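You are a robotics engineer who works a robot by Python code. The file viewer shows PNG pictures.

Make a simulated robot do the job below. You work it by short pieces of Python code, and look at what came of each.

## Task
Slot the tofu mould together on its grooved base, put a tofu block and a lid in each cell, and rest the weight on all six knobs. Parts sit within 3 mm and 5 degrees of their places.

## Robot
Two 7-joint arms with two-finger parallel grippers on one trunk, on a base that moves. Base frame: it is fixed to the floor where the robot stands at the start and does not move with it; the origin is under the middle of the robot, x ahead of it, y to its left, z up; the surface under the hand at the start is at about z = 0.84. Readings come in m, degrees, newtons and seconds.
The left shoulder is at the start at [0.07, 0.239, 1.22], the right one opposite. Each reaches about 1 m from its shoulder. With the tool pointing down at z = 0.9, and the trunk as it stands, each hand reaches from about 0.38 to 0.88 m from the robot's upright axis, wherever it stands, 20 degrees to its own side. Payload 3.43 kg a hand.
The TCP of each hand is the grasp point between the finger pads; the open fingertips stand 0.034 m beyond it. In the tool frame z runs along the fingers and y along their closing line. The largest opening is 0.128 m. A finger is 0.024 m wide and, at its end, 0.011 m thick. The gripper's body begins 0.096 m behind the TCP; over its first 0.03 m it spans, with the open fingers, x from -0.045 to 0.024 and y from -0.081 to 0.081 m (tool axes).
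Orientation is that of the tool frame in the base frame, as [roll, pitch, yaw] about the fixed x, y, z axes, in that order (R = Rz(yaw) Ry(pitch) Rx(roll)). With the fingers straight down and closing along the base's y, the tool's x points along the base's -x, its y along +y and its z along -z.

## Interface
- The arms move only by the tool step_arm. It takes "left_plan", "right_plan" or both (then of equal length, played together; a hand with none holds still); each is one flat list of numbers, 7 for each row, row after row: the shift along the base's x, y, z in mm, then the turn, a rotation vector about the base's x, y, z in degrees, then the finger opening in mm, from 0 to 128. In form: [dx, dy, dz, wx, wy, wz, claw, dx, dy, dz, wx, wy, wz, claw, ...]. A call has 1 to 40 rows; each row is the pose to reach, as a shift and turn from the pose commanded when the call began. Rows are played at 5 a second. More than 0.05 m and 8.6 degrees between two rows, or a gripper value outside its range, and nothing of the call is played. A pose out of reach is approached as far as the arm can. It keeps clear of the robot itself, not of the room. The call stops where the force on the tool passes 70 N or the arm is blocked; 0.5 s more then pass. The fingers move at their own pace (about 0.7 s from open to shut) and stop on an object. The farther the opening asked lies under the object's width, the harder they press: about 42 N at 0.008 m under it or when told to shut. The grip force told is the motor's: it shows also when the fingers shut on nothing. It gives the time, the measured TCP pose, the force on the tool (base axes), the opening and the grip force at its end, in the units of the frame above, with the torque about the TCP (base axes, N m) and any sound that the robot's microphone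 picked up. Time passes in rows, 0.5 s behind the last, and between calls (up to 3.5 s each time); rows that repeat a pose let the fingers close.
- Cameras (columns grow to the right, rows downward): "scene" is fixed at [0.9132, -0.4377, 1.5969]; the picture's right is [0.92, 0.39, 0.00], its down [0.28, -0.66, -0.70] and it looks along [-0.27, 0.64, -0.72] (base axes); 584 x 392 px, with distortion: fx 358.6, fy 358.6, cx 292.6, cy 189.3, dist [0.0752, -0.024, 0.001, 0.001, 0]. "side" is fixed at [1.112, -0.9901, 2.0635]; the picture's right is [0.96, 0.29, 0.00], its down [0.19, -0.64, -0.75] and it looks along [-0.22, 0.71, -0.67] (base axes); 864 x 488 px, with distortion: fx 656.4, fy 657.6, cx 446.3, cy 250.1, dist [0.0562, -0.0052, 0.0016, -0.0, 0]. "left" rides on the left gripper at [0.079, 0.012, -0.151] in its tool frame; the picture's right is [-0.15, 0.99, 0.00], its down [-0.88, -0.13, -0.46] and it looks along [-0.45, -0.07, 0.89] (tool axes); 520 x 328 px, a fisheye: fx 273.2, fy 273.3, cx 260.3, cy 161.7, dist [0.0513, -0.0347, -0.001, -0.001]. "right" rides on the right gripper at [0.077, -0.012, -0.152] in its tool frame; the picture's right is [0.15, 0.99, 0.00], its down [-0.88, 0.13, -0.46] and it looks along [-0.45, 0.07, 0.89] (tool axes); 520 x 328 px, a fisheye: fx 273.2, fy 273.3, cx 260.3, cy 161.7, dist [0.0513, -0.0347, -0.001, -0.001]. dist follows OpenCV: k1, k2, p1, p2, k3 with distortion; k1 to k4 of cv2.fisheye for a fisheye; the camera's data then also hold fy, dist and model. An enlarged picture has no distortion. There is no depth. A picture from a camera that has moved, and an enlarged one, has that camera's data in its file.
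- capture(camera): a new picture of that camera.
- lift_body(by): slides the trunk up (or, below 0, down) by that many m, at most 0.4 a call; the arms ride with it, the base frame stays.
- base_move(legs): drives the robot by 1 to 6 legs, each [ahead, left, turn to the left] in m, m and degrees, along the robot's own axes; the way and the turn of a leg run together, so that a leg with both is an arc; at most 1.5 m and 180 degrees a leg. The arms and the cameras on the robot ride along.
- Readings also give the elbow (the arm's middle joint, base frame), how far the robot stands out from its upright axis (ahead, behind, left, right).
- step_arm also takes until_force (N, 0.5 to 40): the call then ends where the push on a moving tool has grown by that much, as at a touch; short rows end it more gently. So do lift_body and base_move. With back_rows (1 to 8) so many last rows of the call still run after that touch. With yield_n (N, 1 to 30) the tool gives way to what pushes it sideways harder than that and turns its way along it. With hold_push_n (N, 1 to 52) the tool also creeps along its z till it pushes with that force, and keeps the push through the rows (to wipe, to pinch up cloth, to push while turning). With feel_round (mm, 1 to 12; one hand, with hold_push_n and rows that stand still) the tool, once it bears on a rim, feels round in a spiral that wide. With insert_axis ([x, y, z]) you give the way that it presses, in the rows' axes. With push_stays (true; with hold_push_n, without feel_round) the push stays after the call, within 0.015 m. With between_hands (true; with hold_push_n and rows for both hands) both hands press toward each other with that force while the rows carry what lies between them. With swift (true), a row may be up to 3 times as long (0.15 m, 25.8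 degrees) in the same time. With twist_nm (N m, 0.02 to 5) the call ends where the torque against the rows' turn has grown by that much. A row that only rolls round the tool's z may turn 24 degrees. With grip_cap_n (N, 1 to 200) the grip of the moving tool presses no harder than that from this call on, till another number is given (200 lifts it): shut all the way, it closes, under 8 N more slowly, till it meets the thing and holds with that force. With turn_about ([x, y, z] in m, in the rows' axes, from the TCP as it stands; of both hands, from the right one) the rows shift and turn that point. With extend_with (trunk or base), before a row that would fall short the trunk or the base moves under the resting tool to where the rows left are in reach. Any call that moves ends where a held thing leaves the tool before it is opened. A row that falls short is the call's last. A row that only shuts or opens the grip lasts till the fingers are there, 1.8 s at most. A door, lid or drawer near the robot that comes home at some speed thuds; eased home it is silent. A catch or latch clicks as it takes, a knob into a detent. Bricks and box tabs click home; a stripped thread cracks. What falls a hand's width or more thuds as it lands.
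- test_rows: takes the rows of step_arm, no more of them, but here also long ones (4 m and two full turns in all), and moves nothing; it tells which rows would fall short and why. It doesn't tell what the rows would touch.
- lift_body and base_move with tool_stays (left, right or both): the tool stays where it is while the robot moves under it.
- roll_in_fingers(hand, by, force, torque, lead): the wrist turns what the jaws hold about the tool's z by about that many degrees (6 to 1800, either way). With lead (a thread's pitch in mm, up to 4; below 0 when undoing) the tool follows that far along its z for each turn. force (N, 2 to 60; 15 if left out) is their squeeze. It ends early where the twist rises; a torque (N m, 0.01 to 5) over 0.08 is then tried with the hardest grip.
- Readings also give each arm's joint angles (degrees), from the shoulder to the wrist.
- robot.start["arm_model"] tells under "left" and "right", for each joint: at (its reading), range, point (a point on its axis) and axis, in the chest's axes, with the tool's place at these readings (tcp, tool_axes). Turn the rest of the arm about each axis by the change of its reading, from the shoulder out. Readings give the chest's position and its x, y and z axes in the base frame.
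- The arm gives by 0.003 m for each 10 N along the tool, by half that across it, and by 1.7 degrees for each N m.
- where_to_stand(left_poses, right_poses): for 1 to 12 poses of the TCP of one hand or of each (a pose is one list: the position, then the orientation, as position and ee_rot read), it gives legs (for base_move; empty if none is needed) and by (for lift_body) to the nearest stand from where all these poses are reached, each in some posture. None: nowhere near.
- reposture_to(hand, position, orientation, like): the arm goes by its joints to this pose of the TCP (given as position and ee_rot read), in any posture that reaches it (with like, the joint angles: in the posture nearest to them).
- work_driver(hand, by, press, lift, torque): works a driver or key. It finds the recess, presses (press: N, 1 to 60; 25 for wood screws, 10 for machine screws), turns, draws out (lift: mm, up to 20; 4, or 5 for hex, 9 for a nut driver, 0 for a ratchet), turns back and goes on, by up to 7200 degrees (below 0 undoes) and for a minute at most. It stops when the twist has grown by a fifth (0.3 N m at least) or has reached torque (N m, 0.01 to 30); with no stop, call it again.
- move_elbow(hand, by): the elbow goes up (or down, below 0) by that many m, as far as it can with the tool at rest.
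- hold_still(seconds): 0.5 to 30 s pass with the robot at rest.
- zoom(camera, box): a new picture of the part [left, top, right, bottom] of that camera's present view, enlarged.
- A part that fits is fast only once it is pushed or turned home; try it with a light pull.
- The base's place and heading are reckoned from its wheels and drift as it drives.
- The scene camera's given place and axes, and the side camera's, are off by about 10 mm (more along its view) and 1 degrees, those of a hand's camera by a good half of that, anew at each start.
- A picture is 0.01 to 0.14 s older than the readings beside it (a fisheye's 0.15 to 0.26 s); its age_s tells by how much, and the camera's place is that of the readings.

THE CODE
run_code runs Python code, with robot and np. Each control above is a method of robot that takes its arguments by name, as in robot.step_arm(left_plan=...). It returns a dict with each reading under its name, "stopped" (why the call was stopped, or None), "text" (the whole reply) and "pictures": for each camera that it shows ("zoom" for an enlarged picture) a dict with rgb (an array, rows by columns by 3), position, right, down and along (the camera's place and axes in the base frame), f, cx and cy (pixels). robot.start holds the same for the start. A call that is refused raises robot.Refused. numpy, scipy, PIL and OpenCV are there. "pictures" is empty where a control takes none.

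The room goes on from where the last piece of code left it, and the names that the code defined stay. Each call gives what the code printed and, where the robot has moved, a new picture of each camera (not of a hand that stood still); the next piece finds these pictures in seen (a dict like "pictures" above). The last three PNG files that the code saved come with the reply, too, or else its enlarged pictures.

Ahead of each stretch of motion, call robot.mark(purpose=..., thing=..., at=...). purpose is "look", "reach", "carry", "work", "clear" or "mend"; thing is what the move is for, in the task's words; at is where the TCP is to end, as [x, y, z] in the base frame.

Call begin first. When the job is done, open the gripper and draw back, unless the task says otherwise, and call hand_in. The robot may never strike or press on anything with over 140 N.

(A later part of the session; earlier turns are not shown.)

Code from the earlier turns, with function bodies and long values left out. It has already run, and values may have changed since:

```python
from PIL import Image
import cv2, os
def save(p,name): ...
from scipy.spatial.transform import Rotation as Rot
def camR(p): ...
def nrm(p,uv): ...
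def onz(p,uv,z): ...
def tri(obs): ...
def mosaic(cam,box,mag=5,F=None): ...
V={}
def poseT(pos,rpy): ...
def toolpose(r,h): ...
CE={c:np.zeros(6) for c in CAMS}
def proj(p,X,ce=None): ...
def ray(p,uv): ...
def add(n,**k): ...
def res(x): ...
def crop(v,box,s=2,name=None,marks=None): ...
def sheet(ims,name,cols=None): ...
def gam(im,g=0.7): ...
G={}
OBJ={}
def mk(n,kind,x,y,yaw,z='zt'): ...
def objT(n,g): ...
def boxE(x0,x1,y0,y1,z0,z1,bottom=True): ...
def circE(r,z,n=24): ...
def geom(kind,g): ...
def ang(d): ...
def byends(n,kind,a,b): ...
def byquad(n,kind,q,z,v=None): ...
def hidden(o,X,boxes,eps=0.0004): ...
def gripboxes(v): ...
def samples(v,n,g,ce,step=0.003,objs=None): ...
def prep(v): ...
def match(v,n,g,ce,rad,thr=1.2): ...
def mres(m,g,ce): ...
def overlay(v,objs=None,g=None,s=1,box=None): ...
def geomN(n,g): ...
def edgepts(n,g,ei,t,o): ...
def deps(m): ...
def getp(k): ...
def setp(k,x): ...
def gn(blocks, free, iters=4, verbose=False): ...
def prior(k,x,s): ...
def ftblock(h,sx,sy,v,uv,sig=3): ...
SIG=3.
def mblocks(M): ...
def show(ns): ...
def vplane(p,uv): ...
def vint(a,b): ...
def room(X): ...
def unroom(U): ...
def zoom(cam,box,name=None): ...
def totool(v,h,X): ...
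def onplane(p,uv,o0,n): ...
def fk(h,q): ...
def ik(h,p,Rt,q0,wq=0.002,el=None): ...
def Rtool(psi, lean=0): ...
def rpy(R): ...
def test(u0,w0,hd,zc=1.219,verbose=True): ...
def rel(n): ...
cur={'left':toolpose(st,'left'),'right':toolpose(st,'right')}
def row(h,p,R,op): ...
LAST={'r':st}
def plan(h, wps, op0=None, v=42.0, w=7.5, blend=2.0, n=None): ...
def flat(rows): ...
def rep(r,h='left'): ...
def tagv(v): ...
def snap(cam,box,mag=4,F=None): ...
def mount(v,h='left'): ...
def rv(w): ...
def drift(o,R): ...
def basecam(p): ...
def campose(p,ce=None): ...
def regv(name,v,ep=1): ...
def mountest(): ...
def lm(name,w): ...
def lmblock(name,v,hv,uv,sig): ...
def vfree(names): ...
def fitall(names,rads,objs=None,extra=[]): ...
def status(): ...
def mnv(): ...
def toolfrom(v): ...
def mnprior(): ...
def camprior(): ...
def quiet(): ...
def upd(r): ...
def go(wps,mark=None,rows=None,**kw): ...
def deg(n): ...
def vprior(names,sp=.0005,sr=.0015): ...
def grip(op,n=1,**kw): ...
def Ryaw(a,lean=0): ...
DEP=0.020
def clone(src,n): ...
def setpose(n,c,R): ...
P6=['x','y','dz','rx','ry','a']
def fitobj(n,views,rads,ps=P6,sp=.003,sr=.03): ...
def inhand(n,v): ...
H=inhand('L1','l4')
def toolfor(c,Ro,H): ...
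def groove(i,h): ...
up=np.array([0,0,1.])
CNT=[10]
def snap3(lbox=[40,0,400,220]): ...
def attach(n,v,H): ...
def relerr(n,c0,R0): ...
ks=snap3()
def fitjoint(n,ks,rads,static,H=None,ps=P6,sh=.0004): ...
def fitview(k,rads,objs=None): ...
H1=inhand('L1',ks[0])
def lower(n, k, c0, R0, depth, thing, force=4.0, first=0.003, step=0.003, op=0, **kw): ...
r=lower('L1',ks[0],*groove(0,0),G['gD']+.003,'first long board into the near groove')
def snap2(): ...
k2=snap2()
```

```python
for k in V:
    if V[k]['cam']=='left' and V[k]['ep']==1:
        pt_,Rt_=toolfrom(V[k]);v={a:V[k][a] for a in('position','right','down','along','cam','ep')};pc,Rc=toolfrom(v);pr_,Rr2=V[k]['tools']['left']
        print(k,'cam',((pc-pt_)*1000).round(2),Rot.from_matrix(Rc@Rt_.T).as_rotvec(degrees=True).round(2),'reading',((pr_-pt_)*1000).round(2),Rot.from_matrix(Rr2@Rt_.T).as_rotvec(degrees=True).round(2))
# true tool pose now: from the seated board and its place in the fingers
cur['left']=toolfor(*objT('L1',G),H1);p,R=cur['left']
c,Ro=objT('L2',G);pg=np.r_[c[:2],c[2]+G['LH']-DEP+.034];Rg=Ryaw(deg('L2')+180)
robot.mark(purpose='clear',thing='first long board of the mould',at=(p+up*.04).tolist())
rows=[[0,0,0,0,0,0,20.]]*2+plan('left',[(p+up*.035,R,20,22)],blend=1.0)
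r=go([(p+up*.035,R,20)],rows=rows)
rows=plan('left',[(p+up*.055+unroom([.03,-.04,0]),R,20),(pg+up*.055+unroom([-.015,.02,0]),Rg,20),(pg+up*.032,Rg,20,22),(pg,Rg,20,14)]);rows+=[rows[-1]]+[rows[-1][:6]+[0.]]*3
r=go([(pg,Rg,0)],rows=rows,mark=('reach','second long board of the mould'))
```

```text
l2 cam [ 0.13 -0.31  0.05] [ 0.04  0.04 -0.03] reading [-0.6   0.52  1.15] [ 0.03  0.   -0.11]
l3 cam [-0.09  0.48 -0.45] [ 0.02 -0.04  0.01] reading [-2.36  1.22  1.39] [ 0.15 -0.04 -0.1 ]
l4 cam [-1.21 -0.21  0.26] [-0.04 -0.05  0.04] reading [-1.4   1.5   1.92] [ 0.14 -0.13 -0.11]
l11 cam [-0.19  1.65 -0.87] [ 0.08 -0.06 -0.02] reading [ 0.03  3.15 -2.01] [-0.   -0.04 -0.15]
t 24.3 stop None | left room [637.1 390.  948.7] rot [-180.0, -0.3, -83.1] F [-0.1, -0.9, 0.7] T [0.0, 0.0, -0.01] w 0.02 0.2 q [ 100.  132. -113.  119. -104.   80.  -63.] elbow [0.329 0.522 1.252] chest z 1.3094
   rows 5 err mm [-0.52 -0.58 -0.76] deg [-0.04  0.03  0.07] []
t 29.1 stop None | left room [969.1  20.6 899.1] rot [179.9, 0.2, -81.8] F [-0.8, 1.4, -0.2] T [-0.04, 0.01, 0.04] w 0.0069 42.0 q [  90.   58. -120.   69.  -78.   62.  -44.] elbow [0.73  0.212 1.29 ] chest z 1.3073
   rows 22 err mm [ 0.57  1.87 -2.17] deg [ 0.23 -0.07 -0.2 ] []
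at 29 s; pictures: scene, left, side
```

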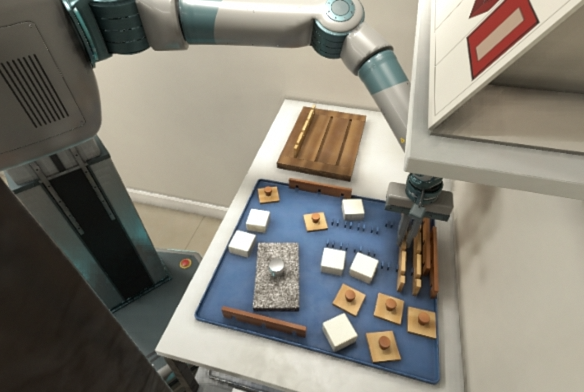

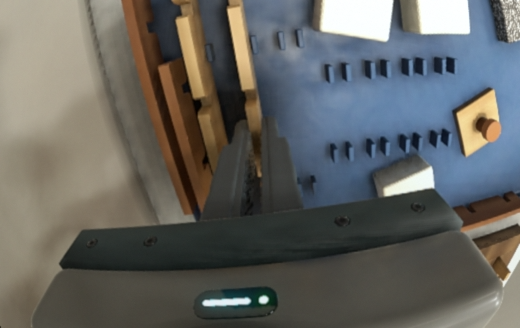

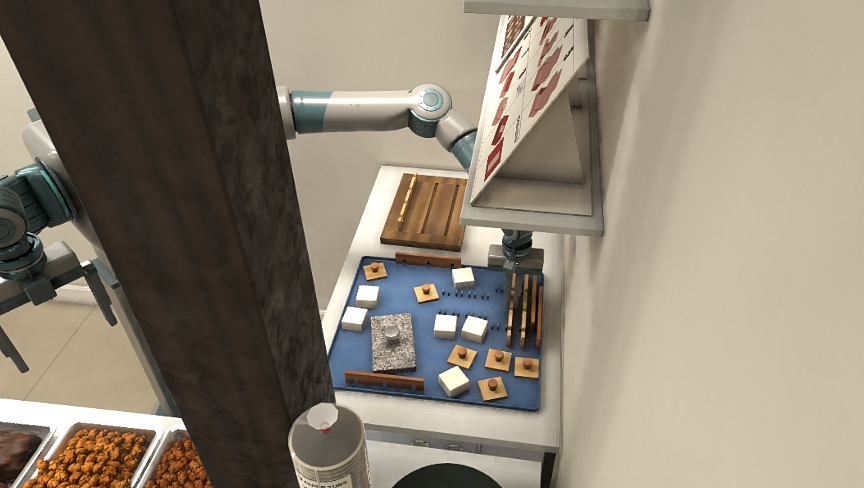

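```python
def hand(box=[90,0,430,220]):
    CNT[0]+=1;k='l%d'%CNT[0];regv(k,snap('left',box,3,850));return k
def inplace(n,static,box=[90,0,430,220],ps=['x','y','a','rx']):
    k=hand(box);fitview(k,[16,10,5,3,2],static);fitobj(n,[k],[8,5,3,2],ps);H=inhand(n,k);cur['left']=toolfrom(V[k])
    print(' in hand',(H[0]*1000).round(2),Rot.from_matrix(H[1]).as_euler('xyz',degrees=True).round(2));return k,H
TRAY=['L3','C2','C3','C4','T3','T4','T5','D2','D1','W','T2']
k,H=inplace('L2',TRAY);p,R=cur['left'];print('true err',room(p-pg)*1000)
assert abs(H[0][1])<.001 and .052<H[0][2]<.061
H=(H[0]+[0,0,.0007],H[1])
pt,Rt=toolfor(*groove(1,.005),H)
r=go([(p+up*.035,R,0,18),(p+up*.075+unroom([-.02,.02,0]),R,0,30),(pt+up*.05+unroom([.03,-.04,0]),Rt,0),(pt+up*.018,Rt,0,25),(pt,Rt,0,12)],mark=('carry','second long board to the middle groove of the base'))
```

```text
l13 0.32 [ 0.13 -1.24  0.75  0.06 -0.02 -0.  ]
 fit L2 rms 0.4 n [105] sd [0.2  0.48 0.15 0.22]
 in hand [ 0.76 -0.04 54.99] [-179.88   -0.28  179.75]
true err [ 0.6039  0.7601 -1.3423]
t 33.3 stop None | left room [702.3 388.8 922.7] rot [180.0, 0.0, -83.0] F [-0.3, 0.1, -0.5] T [0.03, -0.02, -0.04] w 0.0069 42.0 q [ 105.  123. -118.  109. -103.   78.  -64.] elbow [0.394 0.512 1.236] chest z 1.3066
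   rows 19 err mm [-0.1   1.23  0.94] deg [-0.42  0.05  0.2 ] []
at 33 s; pictures: scene, left, side, 244_zoom.png, 245_zoom.png, 246_zoom.png
```

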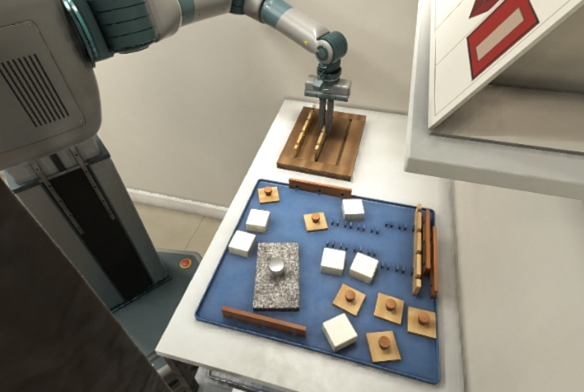

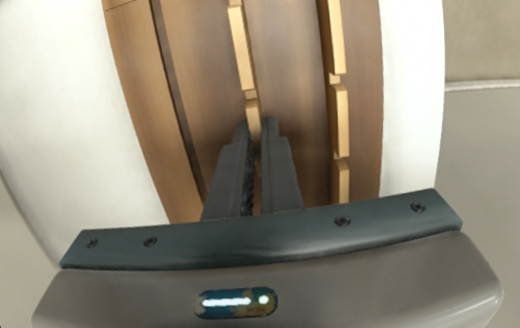

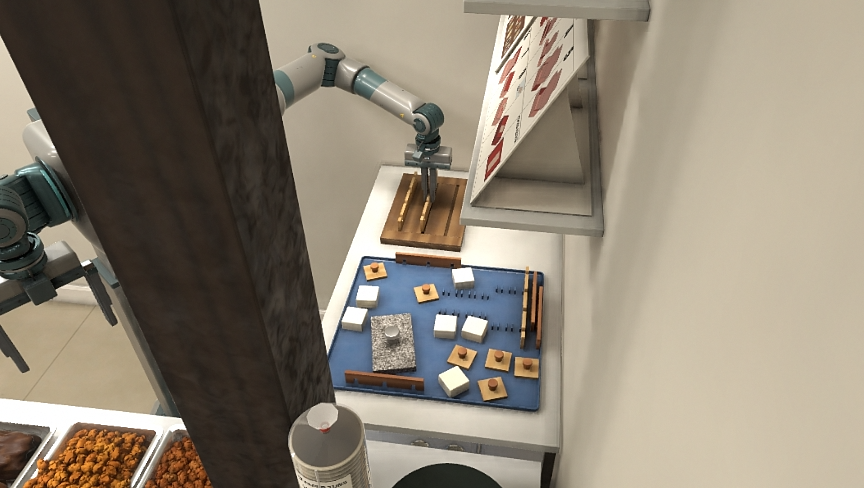

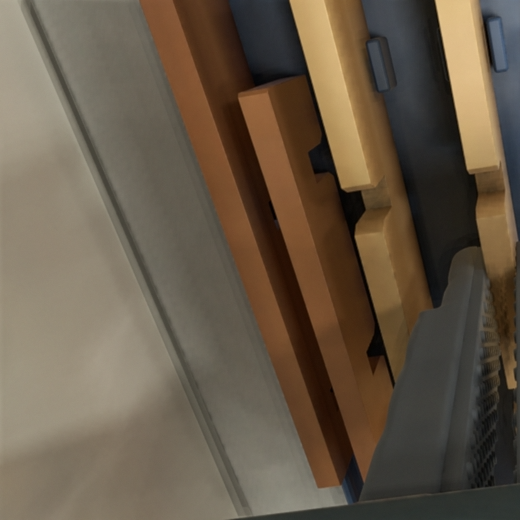

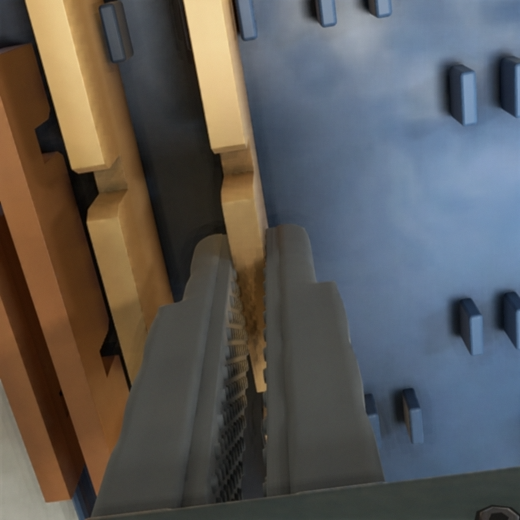

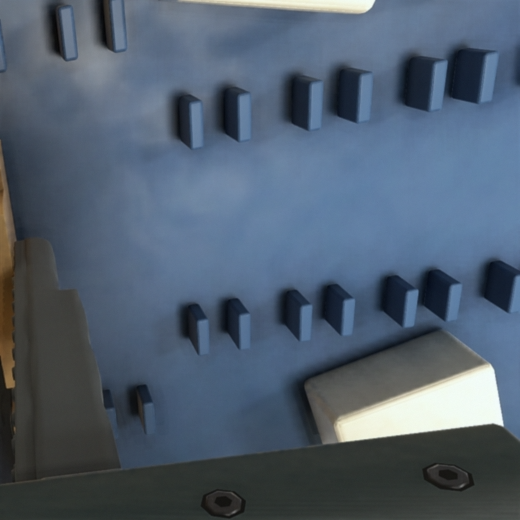

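```python
def hover(n,H,c0,R0,static,lbox=[40,0,440,220]):
    ks=snap3(lbox);attach(n,ks[0],H);fitview(ks[0],[18,12,6,3,2],static);attach(n,ks[0],H)
    print('by in-hand pose',*[a.round(2) for a in relerr(n,c0,R0)])
    fitjoint(n,ks,[6,3,2],static,H,sh=.001);print('by pictures',*[a.round(2) for a in relerr(n,c0,R0)])
    H1=inhand(n,ks[0]);print(' in hand',(H1[0]*1000).round(2),Rot.from_matrix(H1[1]).as_euler('xyz',degrees=True).round(2));return ks,H1
ks,H1=hover('L2',H,*groove(1,0),['base'])
overlay(V[ks[0]],['base','L1','L2'],s=.5).save('a.png')
```

```text
l14 0.47 [ 0.35 -0.97  0.8   0.09  0.25  0.07]
by in-hand pose [0.25 0.89 6.86] [0.28 0.31 0.27]
 joint L2 rms 0.46 n [92, 138, 159, 363] view [-0.22 -0.91  0.79  0.08  0.13  0.05] sd [0.19 0.58 0.55 0.2  0.27 0.09]
by pictures [-0.23  1.01  6.42] [0.21 0.26 0.08]
 in hand [ 1.26 -0.02 56.1 ] [-179.83   -0.21  179.92]
at 33 s; pictures: a.png
```

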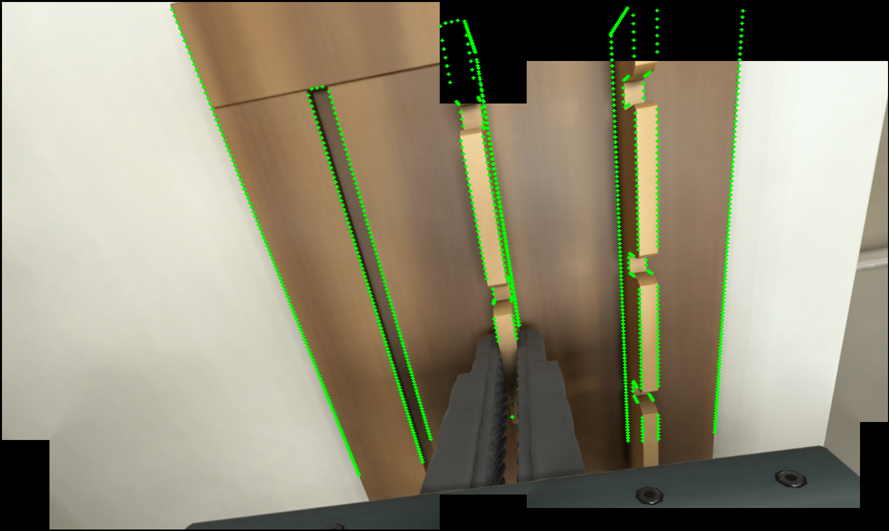

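```python
c0,R0=groove(1,0)
r=lower('L2',ks[0],c0+R0@[0,.0003,0],R0,G['gD']+.003,'second long board into the middle groove')
k2=snap2();setpose('L2',*groove(1,-G['gD']));fitobj('L2',k2,[6,3,2]);print(relerr('L2',*groove(1,-G['gD'])))
sheet([crop(V[k2[0]],[120,200,420,420],2),crop(V[k2[1]],[130,220,430,440],2)],'a.png')
```

```text
t 35.0 stop stopped in row 6 (left hand): the force on the tool changed by as much as was asked; the commanded pose now lies on the row's line, as far along as the tool got | left room [702.4 391.4 912. ] rot [-179.8, 0.3, -83.2] F [0.2, -0.1, -0.7] T [0.05, -0.05, 0.08] w 0.0069 41.9 q [ 106.  123. -120.  108. -104.   77.  -64.] elbow [0.396 0.51  1.236] chest z 1.3072
   rows 6 err mm [0.47 1.21 2.09] deg [-0.12 -0.15 -0.19] []
   went down by 10.7 from height 6.4
 fit L2 rms 0.27 n [97, 106] sd [0.85 2.3  1.89 0.69 0.42 0.11]
(array([0.337 , 0.1508, 0.2158]), array([-0.2108,  0.1222, -0.1102]))
at 35 s; pictures: scene, left, side, a.png
```

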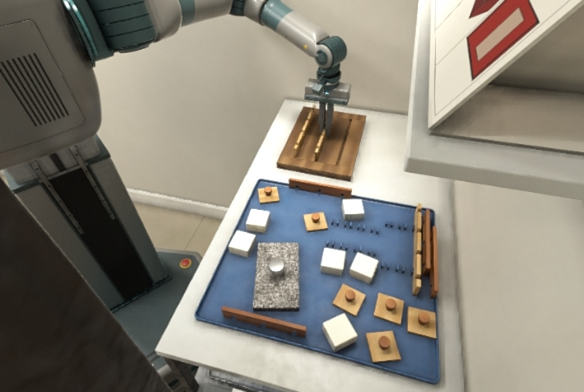

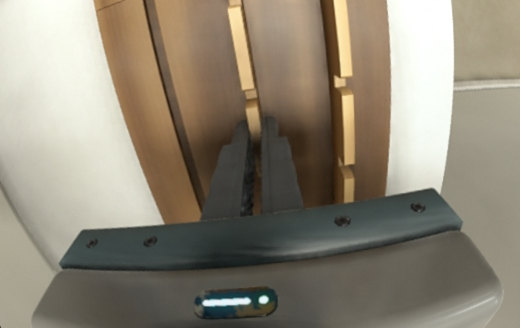

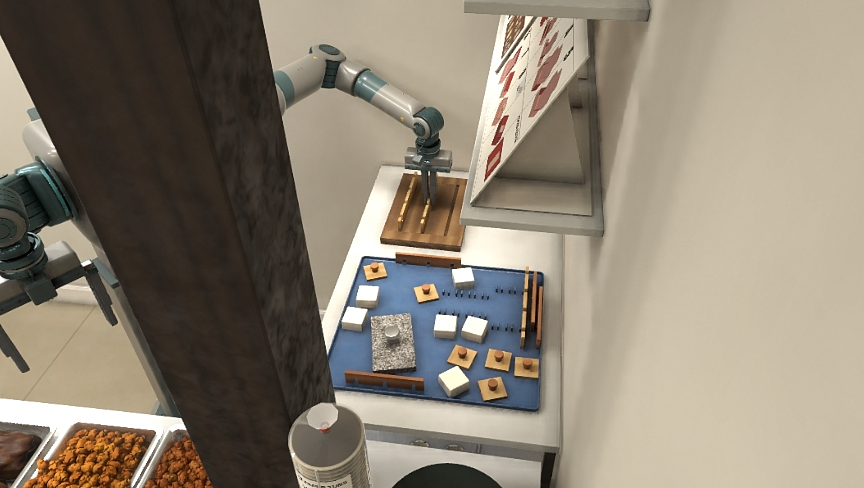

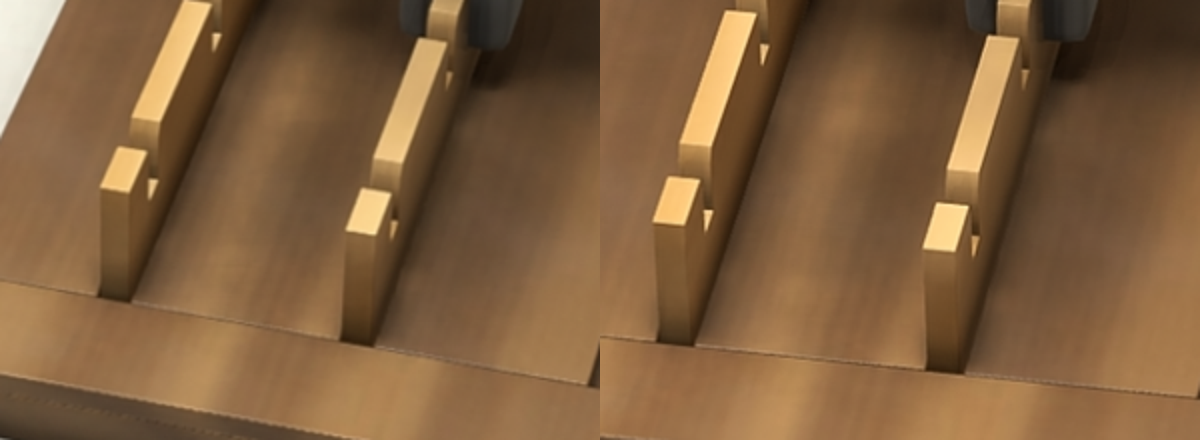

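```python
def release(n,H,thing,op=20.,rise=.035,wait=2):
    if n: cur['left']=toolfor(*objT(n,G),H)
    p,R=cur['left']
    rows=[[0,0,0,0,0,0,op]]*wait+plan('left',[(p+up*rise,R,op,22)],blend=1.0)
    go([(p+up*rise,R,op)],rows=rows,mark=('clear',thing));cur['left']=(p+up*rise,R);return p,R
p,R=release('L2',H1,'second long board of the mould')
c,Ro=objT('L3',G);Rg=Ryaw(deg('L3')+180);pg=np.r_[c[:2],c[2]+G['LH']+.007+.034]+unroom([-.0015,0,0])
r=go([(p+up*.055+unroom([.03,-.04,0]),R,13),(pg+up*.03+unroom([-.015,.02,0]),Rg,13),(pg+up*.012,Rg,13,22),(pg,Rg,13,12)],mark=('reach','third long board of the mould'))
```

```text
t 36.7 stop None | left room [702.9 390.6 946.8] rot [-179.7, 0.2, -83.1] F [-0.1, 0.5, 0.0] T [-0.01, 0.01, 0.02] w 0.0203 0.0 q [ 105.  124. -115.  110. -102.   81.  -64.] elbow [0.39  0.513 1.243] chest z 1.3095
   rows 5 err mm [-0.   -0.35 -0.45] deg [0.05 0.02 0.02] []
t 40.2 stop None | left room [1001.7   16.7  926.5] rot [179.7, 0.2, -81.7] F [0.6, -0.5, 0.8] T [0.01, 0.03, 0.01] w 0.0132 0.1 q [  90.   55. -117.   59.  -75.   67.  -51.] elbow [0.74  0.191 1.292] chest z 1.3076
   rows 16 err mm [ 1.48 -0.52 -1.48] deg [0.07 0.33 0.06] []
at 40 s; pictures: scene, left, side
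```

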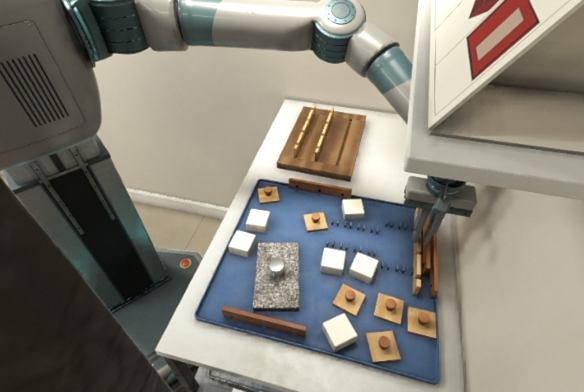

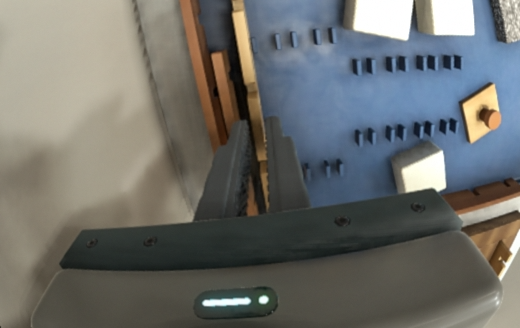

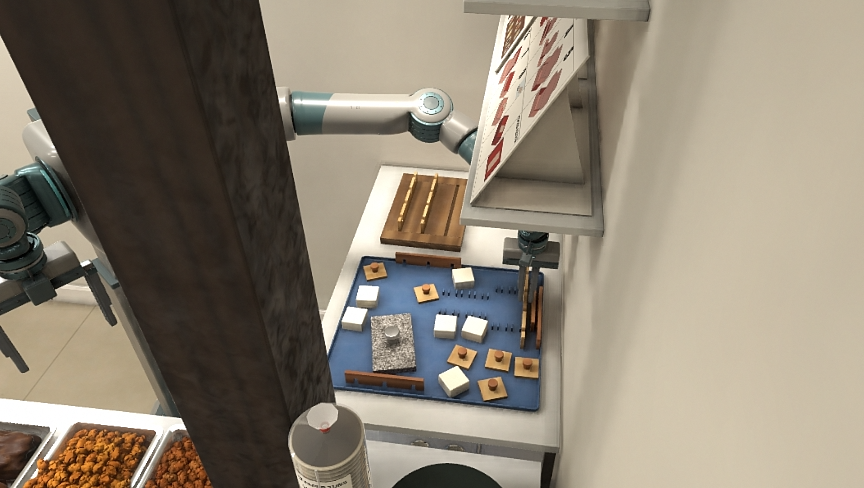

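```python
k=hand();fitview(k,[16,10,5,3,2],['L3','C3','C4','T3','T4','T5','D2','D4','D5']);cur['left']=toolfrom(V[k]);p,R=cur['left']
for n in('L3','C3','C4'): fitobj(n,[k,'l13'] if n!='L3' else [k],[3,2],['x','y','a']);c,Ro=objT(n,G);print(n,room(c-p)*1000,deg(n))
print(room(Rot.from_matrix(R@Rg.T).as_rotvec(degrees=True)))
ksd=snap('side',[470,250,614,331],6);regv('tmp',ksd)
im=np.array(crop(ksd,[130,60,470,400],2.5))
for sy in(1,-1):
  for th in(0,.011):
    a=proj(ksd,np.array([p+R@[.012,sy*(.0065+th),z] for z in(.01,.034)]));a=((a-[130,60]+.5)*2.5-.5).astype(int);cv2.line(im,tuple(a[0].tolist()),tuple(a[1].tolist()),(0,255,0),1)
del V['tmp'];Image.fromarray(im).save('a.png')
```

```text
l16 0.34 [ 0.36 -0.65  1.39  0.11  0.17 -0.02]
 fit L3 rms 0.34 n [147] sd [0.12 0.58 0.08]
L3 [  0.1274   0.7782 -83.3914] 98.45792337163684
 fit C3 rms 0.34 n [89, 131] sd [0.11 0.11 0.11]
C3 [ 21.9247  25.1065 -83.3914] 98.48458316531894
 fit C4 rms 0.28 n [142, 160] sd [0.06 0.12 0.06]
C4 [ 37.8566 -28.5942 -83.3914] 98.40238929705431
[0.1978 0.4739 0.0445]
at 40 s; pictures: a.png
```

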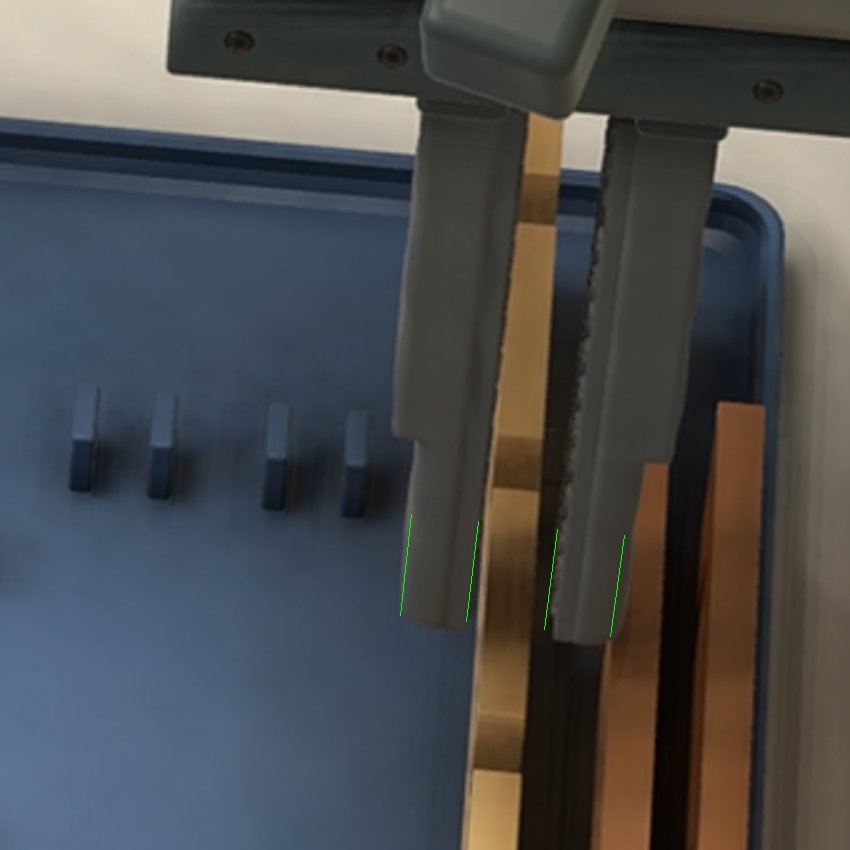

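```python
c,Ro=objT('L3',G);ptop=np.r_[c[:2],c[2]+G['LH']+.034]+unroom([-.0005,0,0])
rows=[row('left',ptop+up*z,Rg,op) for z,op in[(.004,13),(-.001,13),(-.004,13),(-.004,9.5),(-.005,9.5),(-.008,9.5),(-.012,9.5),(-.014,9.5),(-.014,9.5),(-.014,0),(-.014,0)]]
r=go([(ptop-up*.014,Rg,0)],rows=rows,mark=('reach','third long board of the mould'))
k,H=inplace('L3',['C3','C4','T3','T4','T5','D2','D4','D5']);p,R=cur['left']
for n in('C3','C4'): fitobj(n,[k],[3,2],['x','y','a']);c,Ro=objT(n,G);print(n,room(c)*1000,deg(n))
quiet()
```

```text
t 43.4 stop None | left room [1000.9   19.6  904.2] rot [-179.9, -0.2, -81.5] F [-0.5, 0.0, -0.6] T [0.0, -0.03, 0.03] w 0.0067 42.0 q [  87.   55. -117.   59.  -76.   64.  -51.] elbow [0.739 0.191 1.281] chest z 1.3076
   rows 11 err mm [-0.56 -0.13 -1.48] deg [-0.24 -0.27  0.09] []
l17 0.38 [ 0.97 -0.58 -0.28  0.11 -0.01 -0.04]
 fit L3 rms 0.35 n [106] sd [0.19 0.58 0.14 0.21]
 in hand [-0.3  -0.46 60.73] [179.5    0.13 179.99]
 fit C3 rms 0.31 n [86] sd [0.33 0.15 0.3 ]
C3 [1024.6048   41.9806  843.7924] 98.48463060595884
 fit C4 rms 0.41 n [145] sd [0.09 0.24 0.1 ]
C4 [1040.5337  -11.726   843.7924] 98.40655964442408
at 43 s; pictures: scene, left, side, q.png
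```

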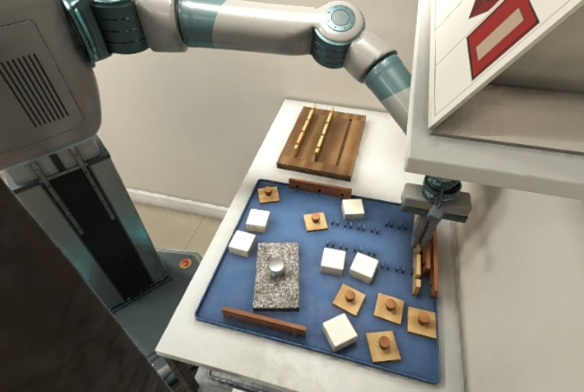

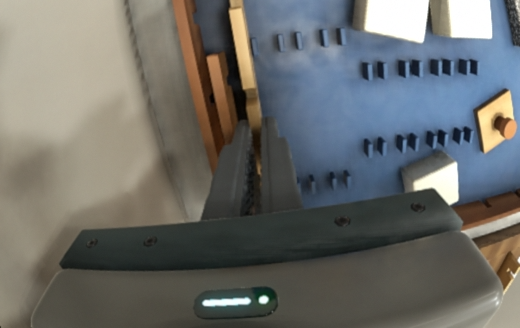

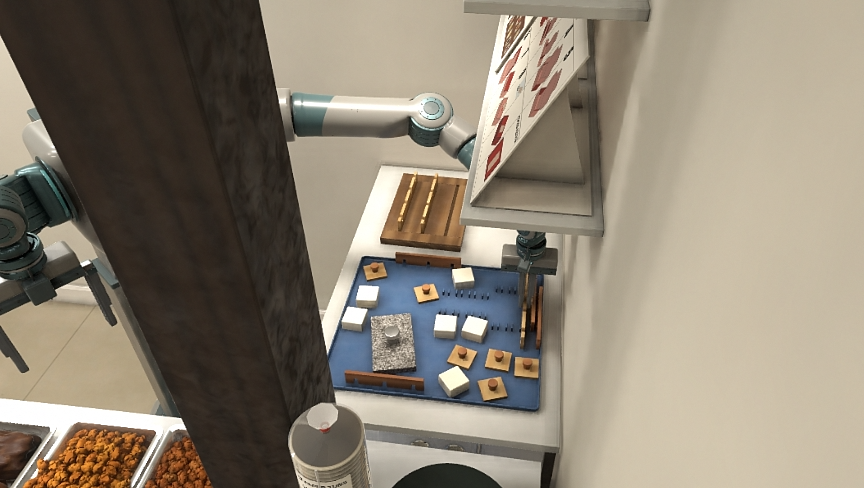

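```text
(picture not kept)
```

```python
H=(H[0]+[0,0,.0009],H[1])
pt,Rt=toolfor(*groove(2,.005),H)
r=go([(p+up*.035,R,0,18),(p+up*.075+unroom([-.02,.02,0]),R,0,30),(pt+up*.05+unroom([.03,-.04,0]),Rt,0),(pt+up*.018,Rt,0,25),(pt,Rt,0,12)],mark=('carry','third long board to the far groove of the base'))
```

```text
t 48.0 stop None | left room [769.2 389.1 928.3] rot [179.5, 0.1, -83.2] F [0.0, -0.3, -0.5] T [0.04, -0.01, 0.02] w 0.0067 41.5 q [ 105.  114. -119.   98.  -98.   76.  -66.] elbow [0.459 0.499 1.253] chest z 1.3062
   rows 19 err mm [-1.42  2.52 -0.03] deg [ 0.18 -0.09 -0.19] []
at 48 s; pictures: scene, left, side
```

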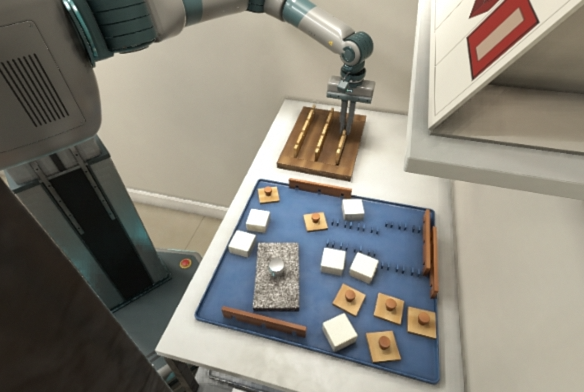

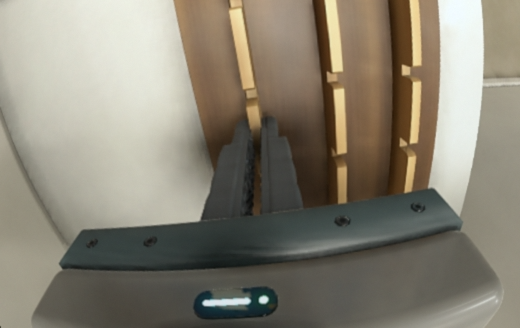

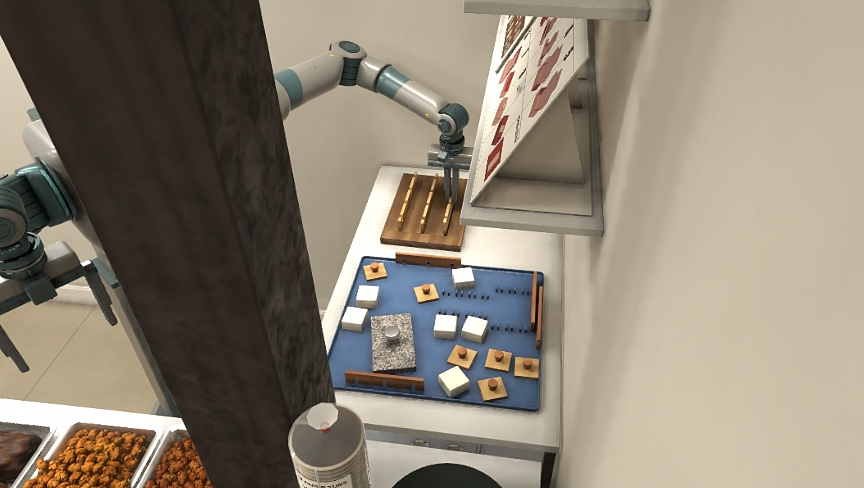

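```python
k2=snap2()
for n in('L1','L2'): fitobj(n,k2,[4,2],['x','y','a','rx']);print(n,*[a.round(2) for a in relerr(n,*groove(int(n[1])-1,-G['gD']))])
ks,H1=hover('L3',H,*groove(2,0),['base','L1','L2'],[110,0,490,220])
overlay(V[ks[0]],['base','L1','L2','L3'],s=.5).save('a.png')
```

```text
fit L1 rms 0.28 n [188, 189] sd [0.5  0.69 0.07 0.64]
L1 [ 0.28 -0.16 -0.  ] [ 0.03  0.04 -0.08]
 fit L2 rms 0.28 n [187, 189] sd [0.47 0.73 0.07 0.6 ]
L2 [-0.2   0.11  0.22] [-0.14  0.12 -0.  ]
l19 0.4 [-0.33 -1.91 -0.46  0.07  0.05 -0.05]
by in-hand pose [1.08 2.04 4.61] [-0.05 -0.25 -0.24]
 joint L3 rms 0.41 n [111, 151, 143, 266, 138, 127] view [-0.31 -1.44 -0.37 -0.02  0.05 -0.  ] sd [0.17 0.54 0.57 0.17 0.3  0.1 ]
by pictures [1.66 2.12 4.52] [ 0.15 -0.1  -0.18]
 in hand [-0.73 -0.39 61.68] [179.69   0.07 179.98]
at 48 s; pictures: a.png
```

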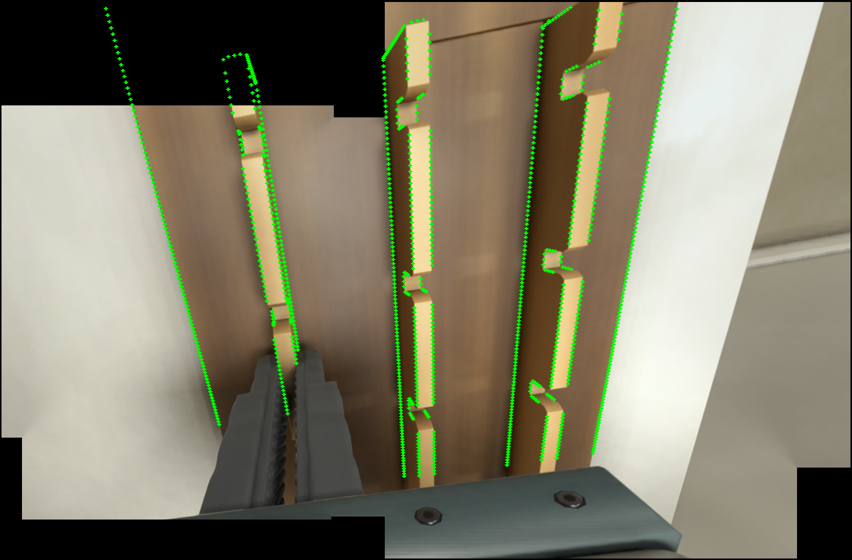

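```python
c0,R0=groove(2,0)
r=lower('L3',ks[0],c0+R0@[0.0001,.0002,0],R0,G['gD']+.003,'third long board into the far groove',first=.0007,step=.002)
k2=snap2();setpose('L3',*groove(2,-G['gD']));fitobj('L3',k2,[6,3,2]);print(relerr('L3',*groove(2,-G['gD'])))
sheet([crop(V[k2[0]],[230,220,530,440],2),crop(V[k2[1]],[230,230,530,450],2)],'a.png')
```

```text
t 50.7 stop stopped in row 8 (left hand): the force on the tool changed by as much as was asked; the commanded pose now lies on the row's line, as far along as the tool got | left room [770.9 386.  917.4] rot [179.4, -0.2, -83.2] F [-0.1, 1.9, 0.8] T [0.02, 0.03, 0.02] w 0.0067 41.9 q [ 106.  113. -122.   97.  -98.   75.  -66.] elbow [0.464 0.495 1.248] chest z 1.3063
   rows 8 err mm [1.65 0.46 2.52] deg [-0.13  0.3  -0.1 ] []
   went down by 10.9 from height 4.5
 fit L3 rms 0.34 n [95, 91] sd [0.84 2.47 2.37 0.82 1.01 0.24]
(array([-0.0105, -0.3105, -0.3428]), array([ 0.1299, -0.1932, -0.1649]))
at 51 s; pictures: scene, left, side, a.png
```

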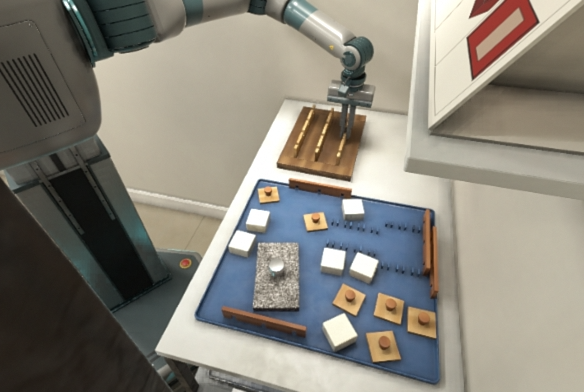

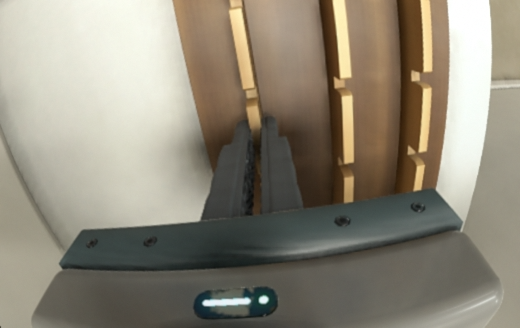

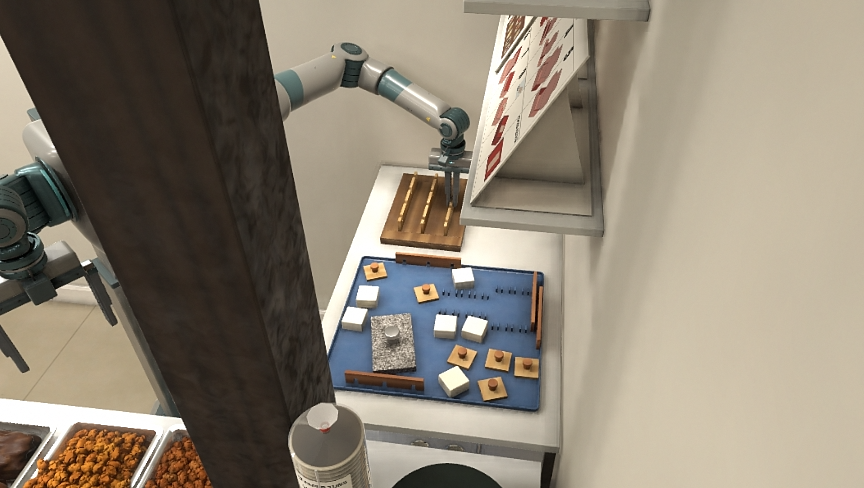

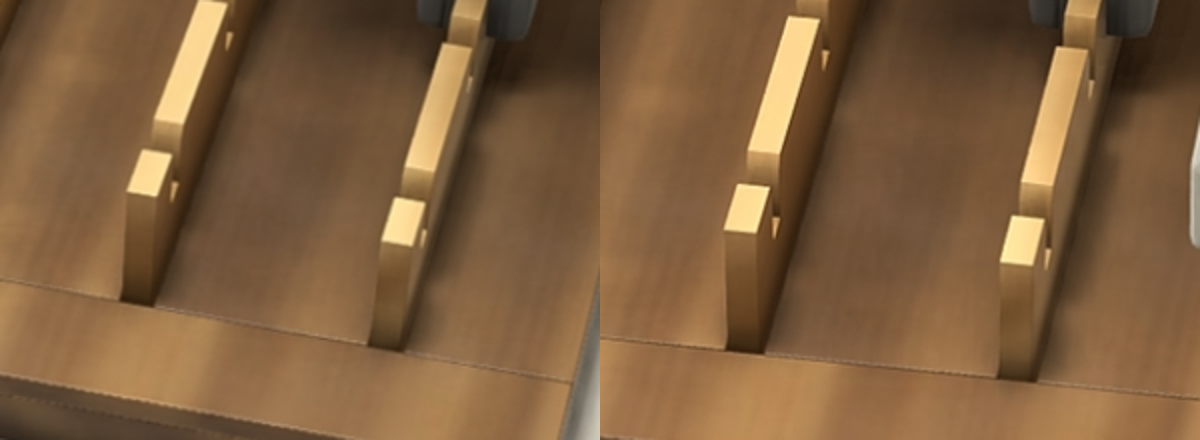

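```python
p,R=release('L3',H1,'third long board of the mould',op=22.,rise=.03)
c,Ro=objT('C2',G);Rg=Ryaw(deg('C2'));pg=c+Ro@[-.033,0,G['CH']-.016+.034]
rows=plan('left',[(pg+up*.055+unroom([0,.02,0]),Rg@rv([0,0,np.radians(8)]),22),(pg+up*.030,Rg,22,22),(pg,Rg,22,14)]);rows+=[rows[-1]]+[rows[-1][:6]+[0.]]*2
r=go([(pg,Rg,0)],rows=rows,mark=('reach','first cross board of the mould'))
```

```text
t 52.6 stop None | left room [768.2 385.8 948. ] rot [180.0, -0.1, -83.2] F [0.5, 0.1, -0.7] T [-0.02, 0.0, 0.04] w 0.0219 0.0 q [ 104.  114. -116.  100.  -98.   79.  -66.] elbow [0.458 0.499 1.255] chest z 1.3063
   rows 5 err mm [-0.58 -0.4  -0.38] deg [-0.3  -0.41  0.08] []
t 57.1 stop None | left room [701.2 155.8 897.2] rot [-179.5, -0.1, 8.6] F [-0.4, 1.1, 0.5] T [-0.05, -0.05, 0.02] w 0.0067 42.4 q [ 100.   94. -132.  125. -110.   65.   74.] elbow [0.584 0.433 1.285] chest z 1.3089
   rows 20 err mm [-0.21  0.18 -0.8 ] deg [ 0.44 -0.18  0.2 ] []
at 57 s; pictures: scene, left, side
```

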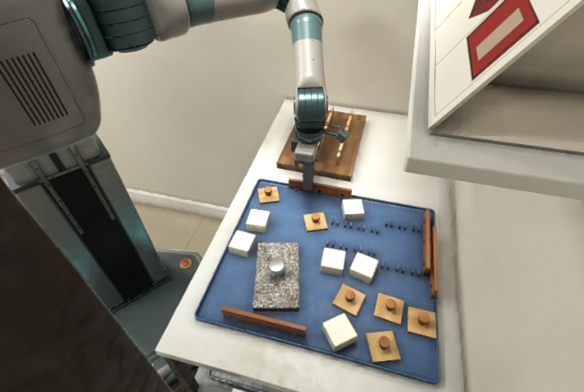

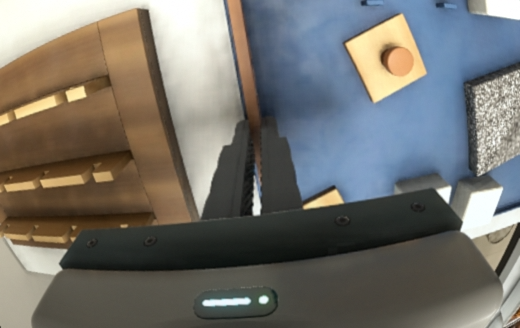

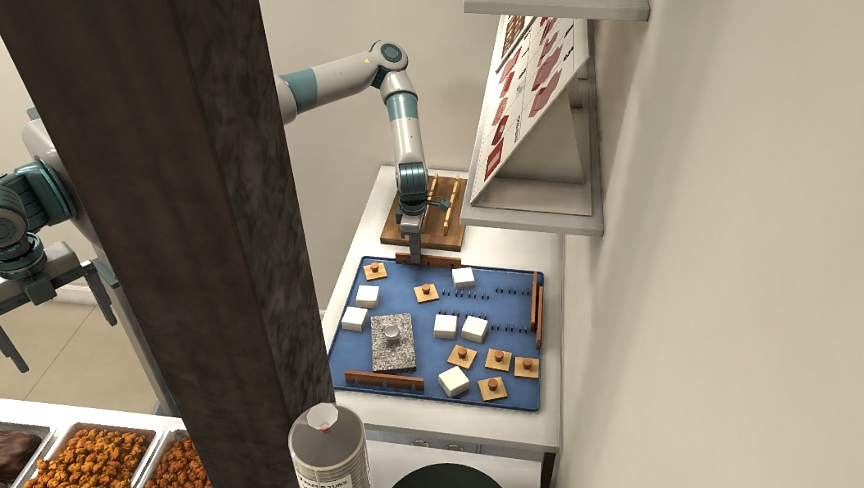

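```python
def slot(j,h):
    cb,Rb=objT('base',G);return cb+Rb@[0,(j-1.5)*G['pitch'],h],Rb
def inplace2(n,static,box,sbox=None,dbox=None,ps=['x','y','a','rx']):
    k=hand(box);ks=[k]
    if sbox: regv('sc'+k,snap('scene',sbox,6));ks.append('sc'+k)
    if dbox: regv('sd'+k,snap('side',dbox,6));ks.append('sd'+k)
    fitview(k,[16,10,5,3,2],static);fitobj(n,ks,[8,5,3,2],ps);H=inhand(n,k);cur['left']=toolfrom(V[k])
    print(' in hand',(H[0]*1000).round(2),Rot.from_matrix(H[1]).as_euler('xyz',degrees=True).round(2));return k,H
k,H=inplace2('C2',['base','L1','L2','L3','D2','W','D1'],[60,0,460,220],[272,155,369,220],[360,220,504,301]);p,R=cur['left']
assert abs(H[0][1])<.0015 and .050<H[0][2]<.057
WT=G['LH']-G['gD']
pt,Rt=toolfor(*slot(3,WT+.005),H)
r=go([(p+up*.04,R,0,20),(p+up*.08+unroom([0,.02,0]),R,0,30),(pt+up*.022+unroom([0,-.03,0]),Rt,0),(pt+up*.012,Rt,0,25),(pt,Rt,0,12)],mark=('carry','first cross board to the farthest slots'));quiet()
```

```text
l21 0.54 [ 0.1  -2.58 -0.44  0.07  0.02 -0.12]
 fit C2 rms 0.39 n [99, 196, 193] sd [0.16 0.13 0.1  0.25]
 in hand [33.63 -0.28 52.16] [-179.86   -0.18    0.02]
t 60.6 stop None | left room [671.4 488.8 957.3] rot [179.8, -0.1, 7.4] F [0.3, -1.0, 0.0] T [0.05, 0.0, 0.03] w 0.0067 41.9 q [  95.  129. -109.  101.  -96.   76.   10.] elbow [0.344 0.519 1.277] chest z 1.3083
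   rows 15 err mm [0.48 2.24 2.21] deg [-0.12  0.23  0.22] []
at 61 s; pictures: scene, left, side, q.png
```

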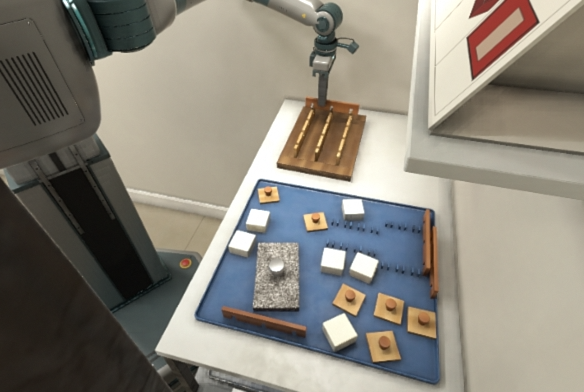

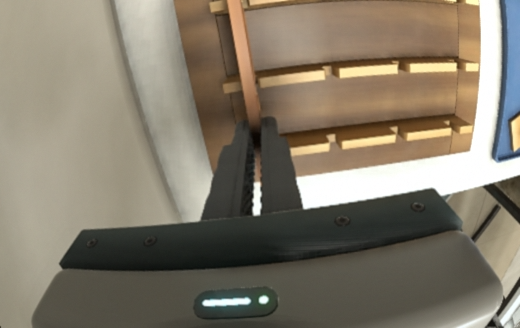

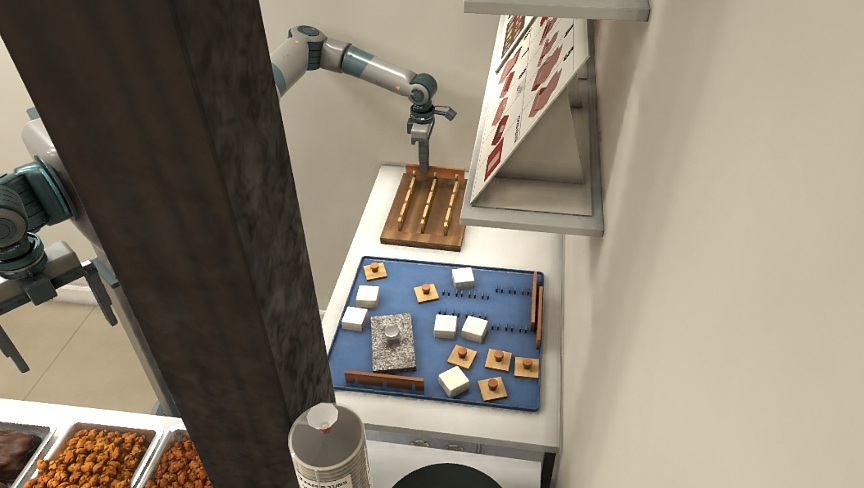

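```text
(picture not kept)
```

```python
ks,H1=hover('C2',H,*slot(3,0),['base','L1','L2','L3'],[130,0,500,220])
sheet([overlay(V[ks[0]],['base','L1','L2','L3','C2'],s=.5),overlay(V[ks[1]],['C2'],s=1,box=[100,0,630,300])],'a.png')
```

```text
l22 0.52 [-0.27 -2.46 -1.04  0.19  0.11  0.06]
by in-hand pose [-0.68  0.52 42.61] [0.08 0.32 0.28]
 joint C2 rms 0.5 n [95, 167, 149, 434, 142, 256, 177] view [-0.33 -2.15 -1.19  0.13  0.1   0.07] sd [0.2  0.21 0.22 0.24 0.19 0.15]
by pictures [-0.92  0.59 41.3 ] [0.   0.23 0.39]
 in hand [33.42 -0.25 53.31] [-179.88   -0.09   -0.07]
at 61 s; pictures: a.png
```

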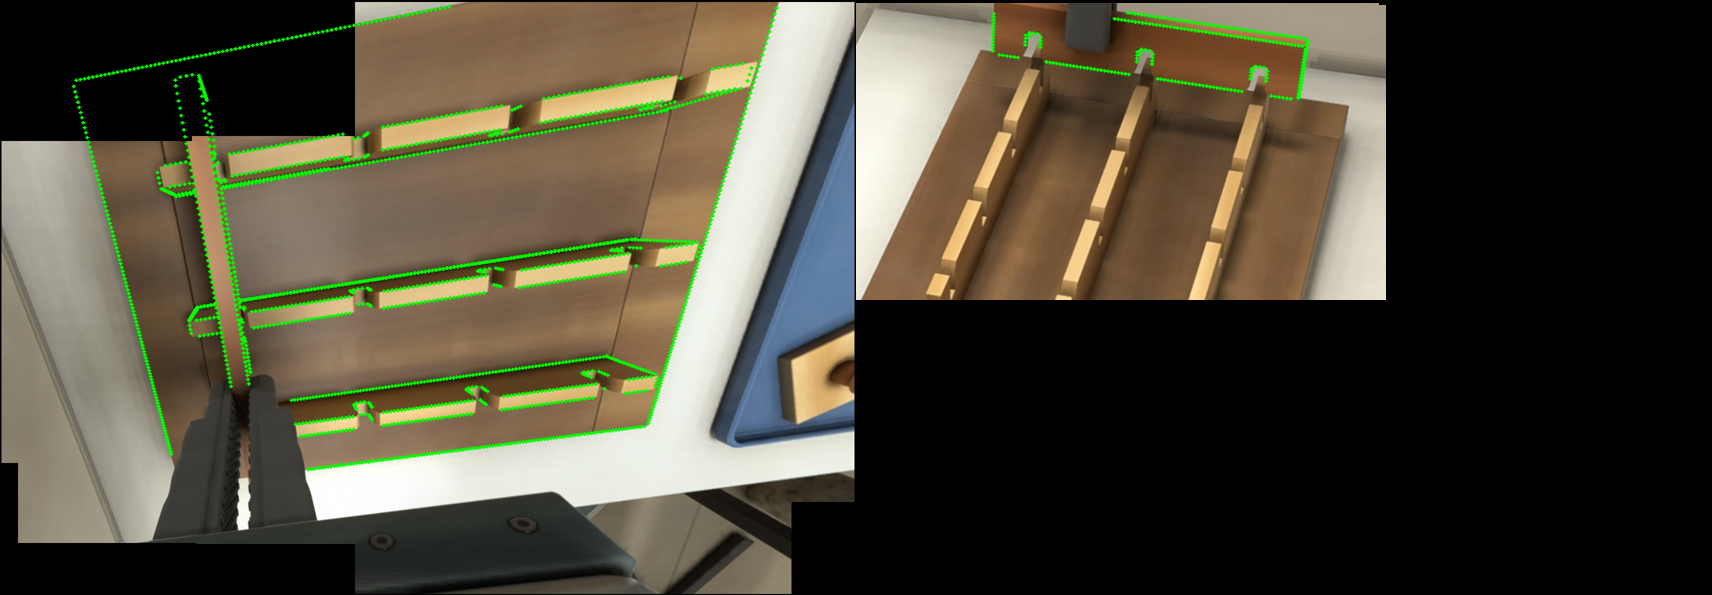

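```python
c0,R0=slot(3,0)
r=lower('C2',ks[0],c0,R0,.003,'first cross board down into the far slots',force=5.,first=.002,step=.005)
k2=snap2();setpose('C2',*slot(3,0.0004));fitobj('C2',k2,[6,3,2],['x','dz','ry']);print(relerr('C2',*slot(3,0)))
sheet([crop(V[k2[0]],[180,0,580,220],1.7),crop(V[k2[1]],[150,0,550,220],1.7)],'a.png')
```

```text
t 63.3 stop stopped in row 10 (left hand): the force on the tool changed by as much as was asked; the commanded pose now lies on the row's line, as far along as the tool got | left room [672.  488.9 916.5] rot [179.3, -0.3, 6.9] F [-0.1, -0.8, 1.0] T [-0.02, 0.07, 0.01] w 0.0067 42.2 q [  99.  128. -116.   99.  -98.   72.    9.] elbow [0.351 0.523 1.258] chest z 1.312
   rows 10 err mm [1.87 2.26 4.03] deg [-0.42 -0.13 -0.15] []
   went down by 40.8 from height 41.3
 fit C2 rms 0.38 n [179, 177] sd [0.23 0.14 0.14]
(array([ 0.2568, -0.032 ,  0.7687]), array([-0.    ,  0.0128, -0.    ]))
at 63 s; pictures: scene, left, side, a.png
```

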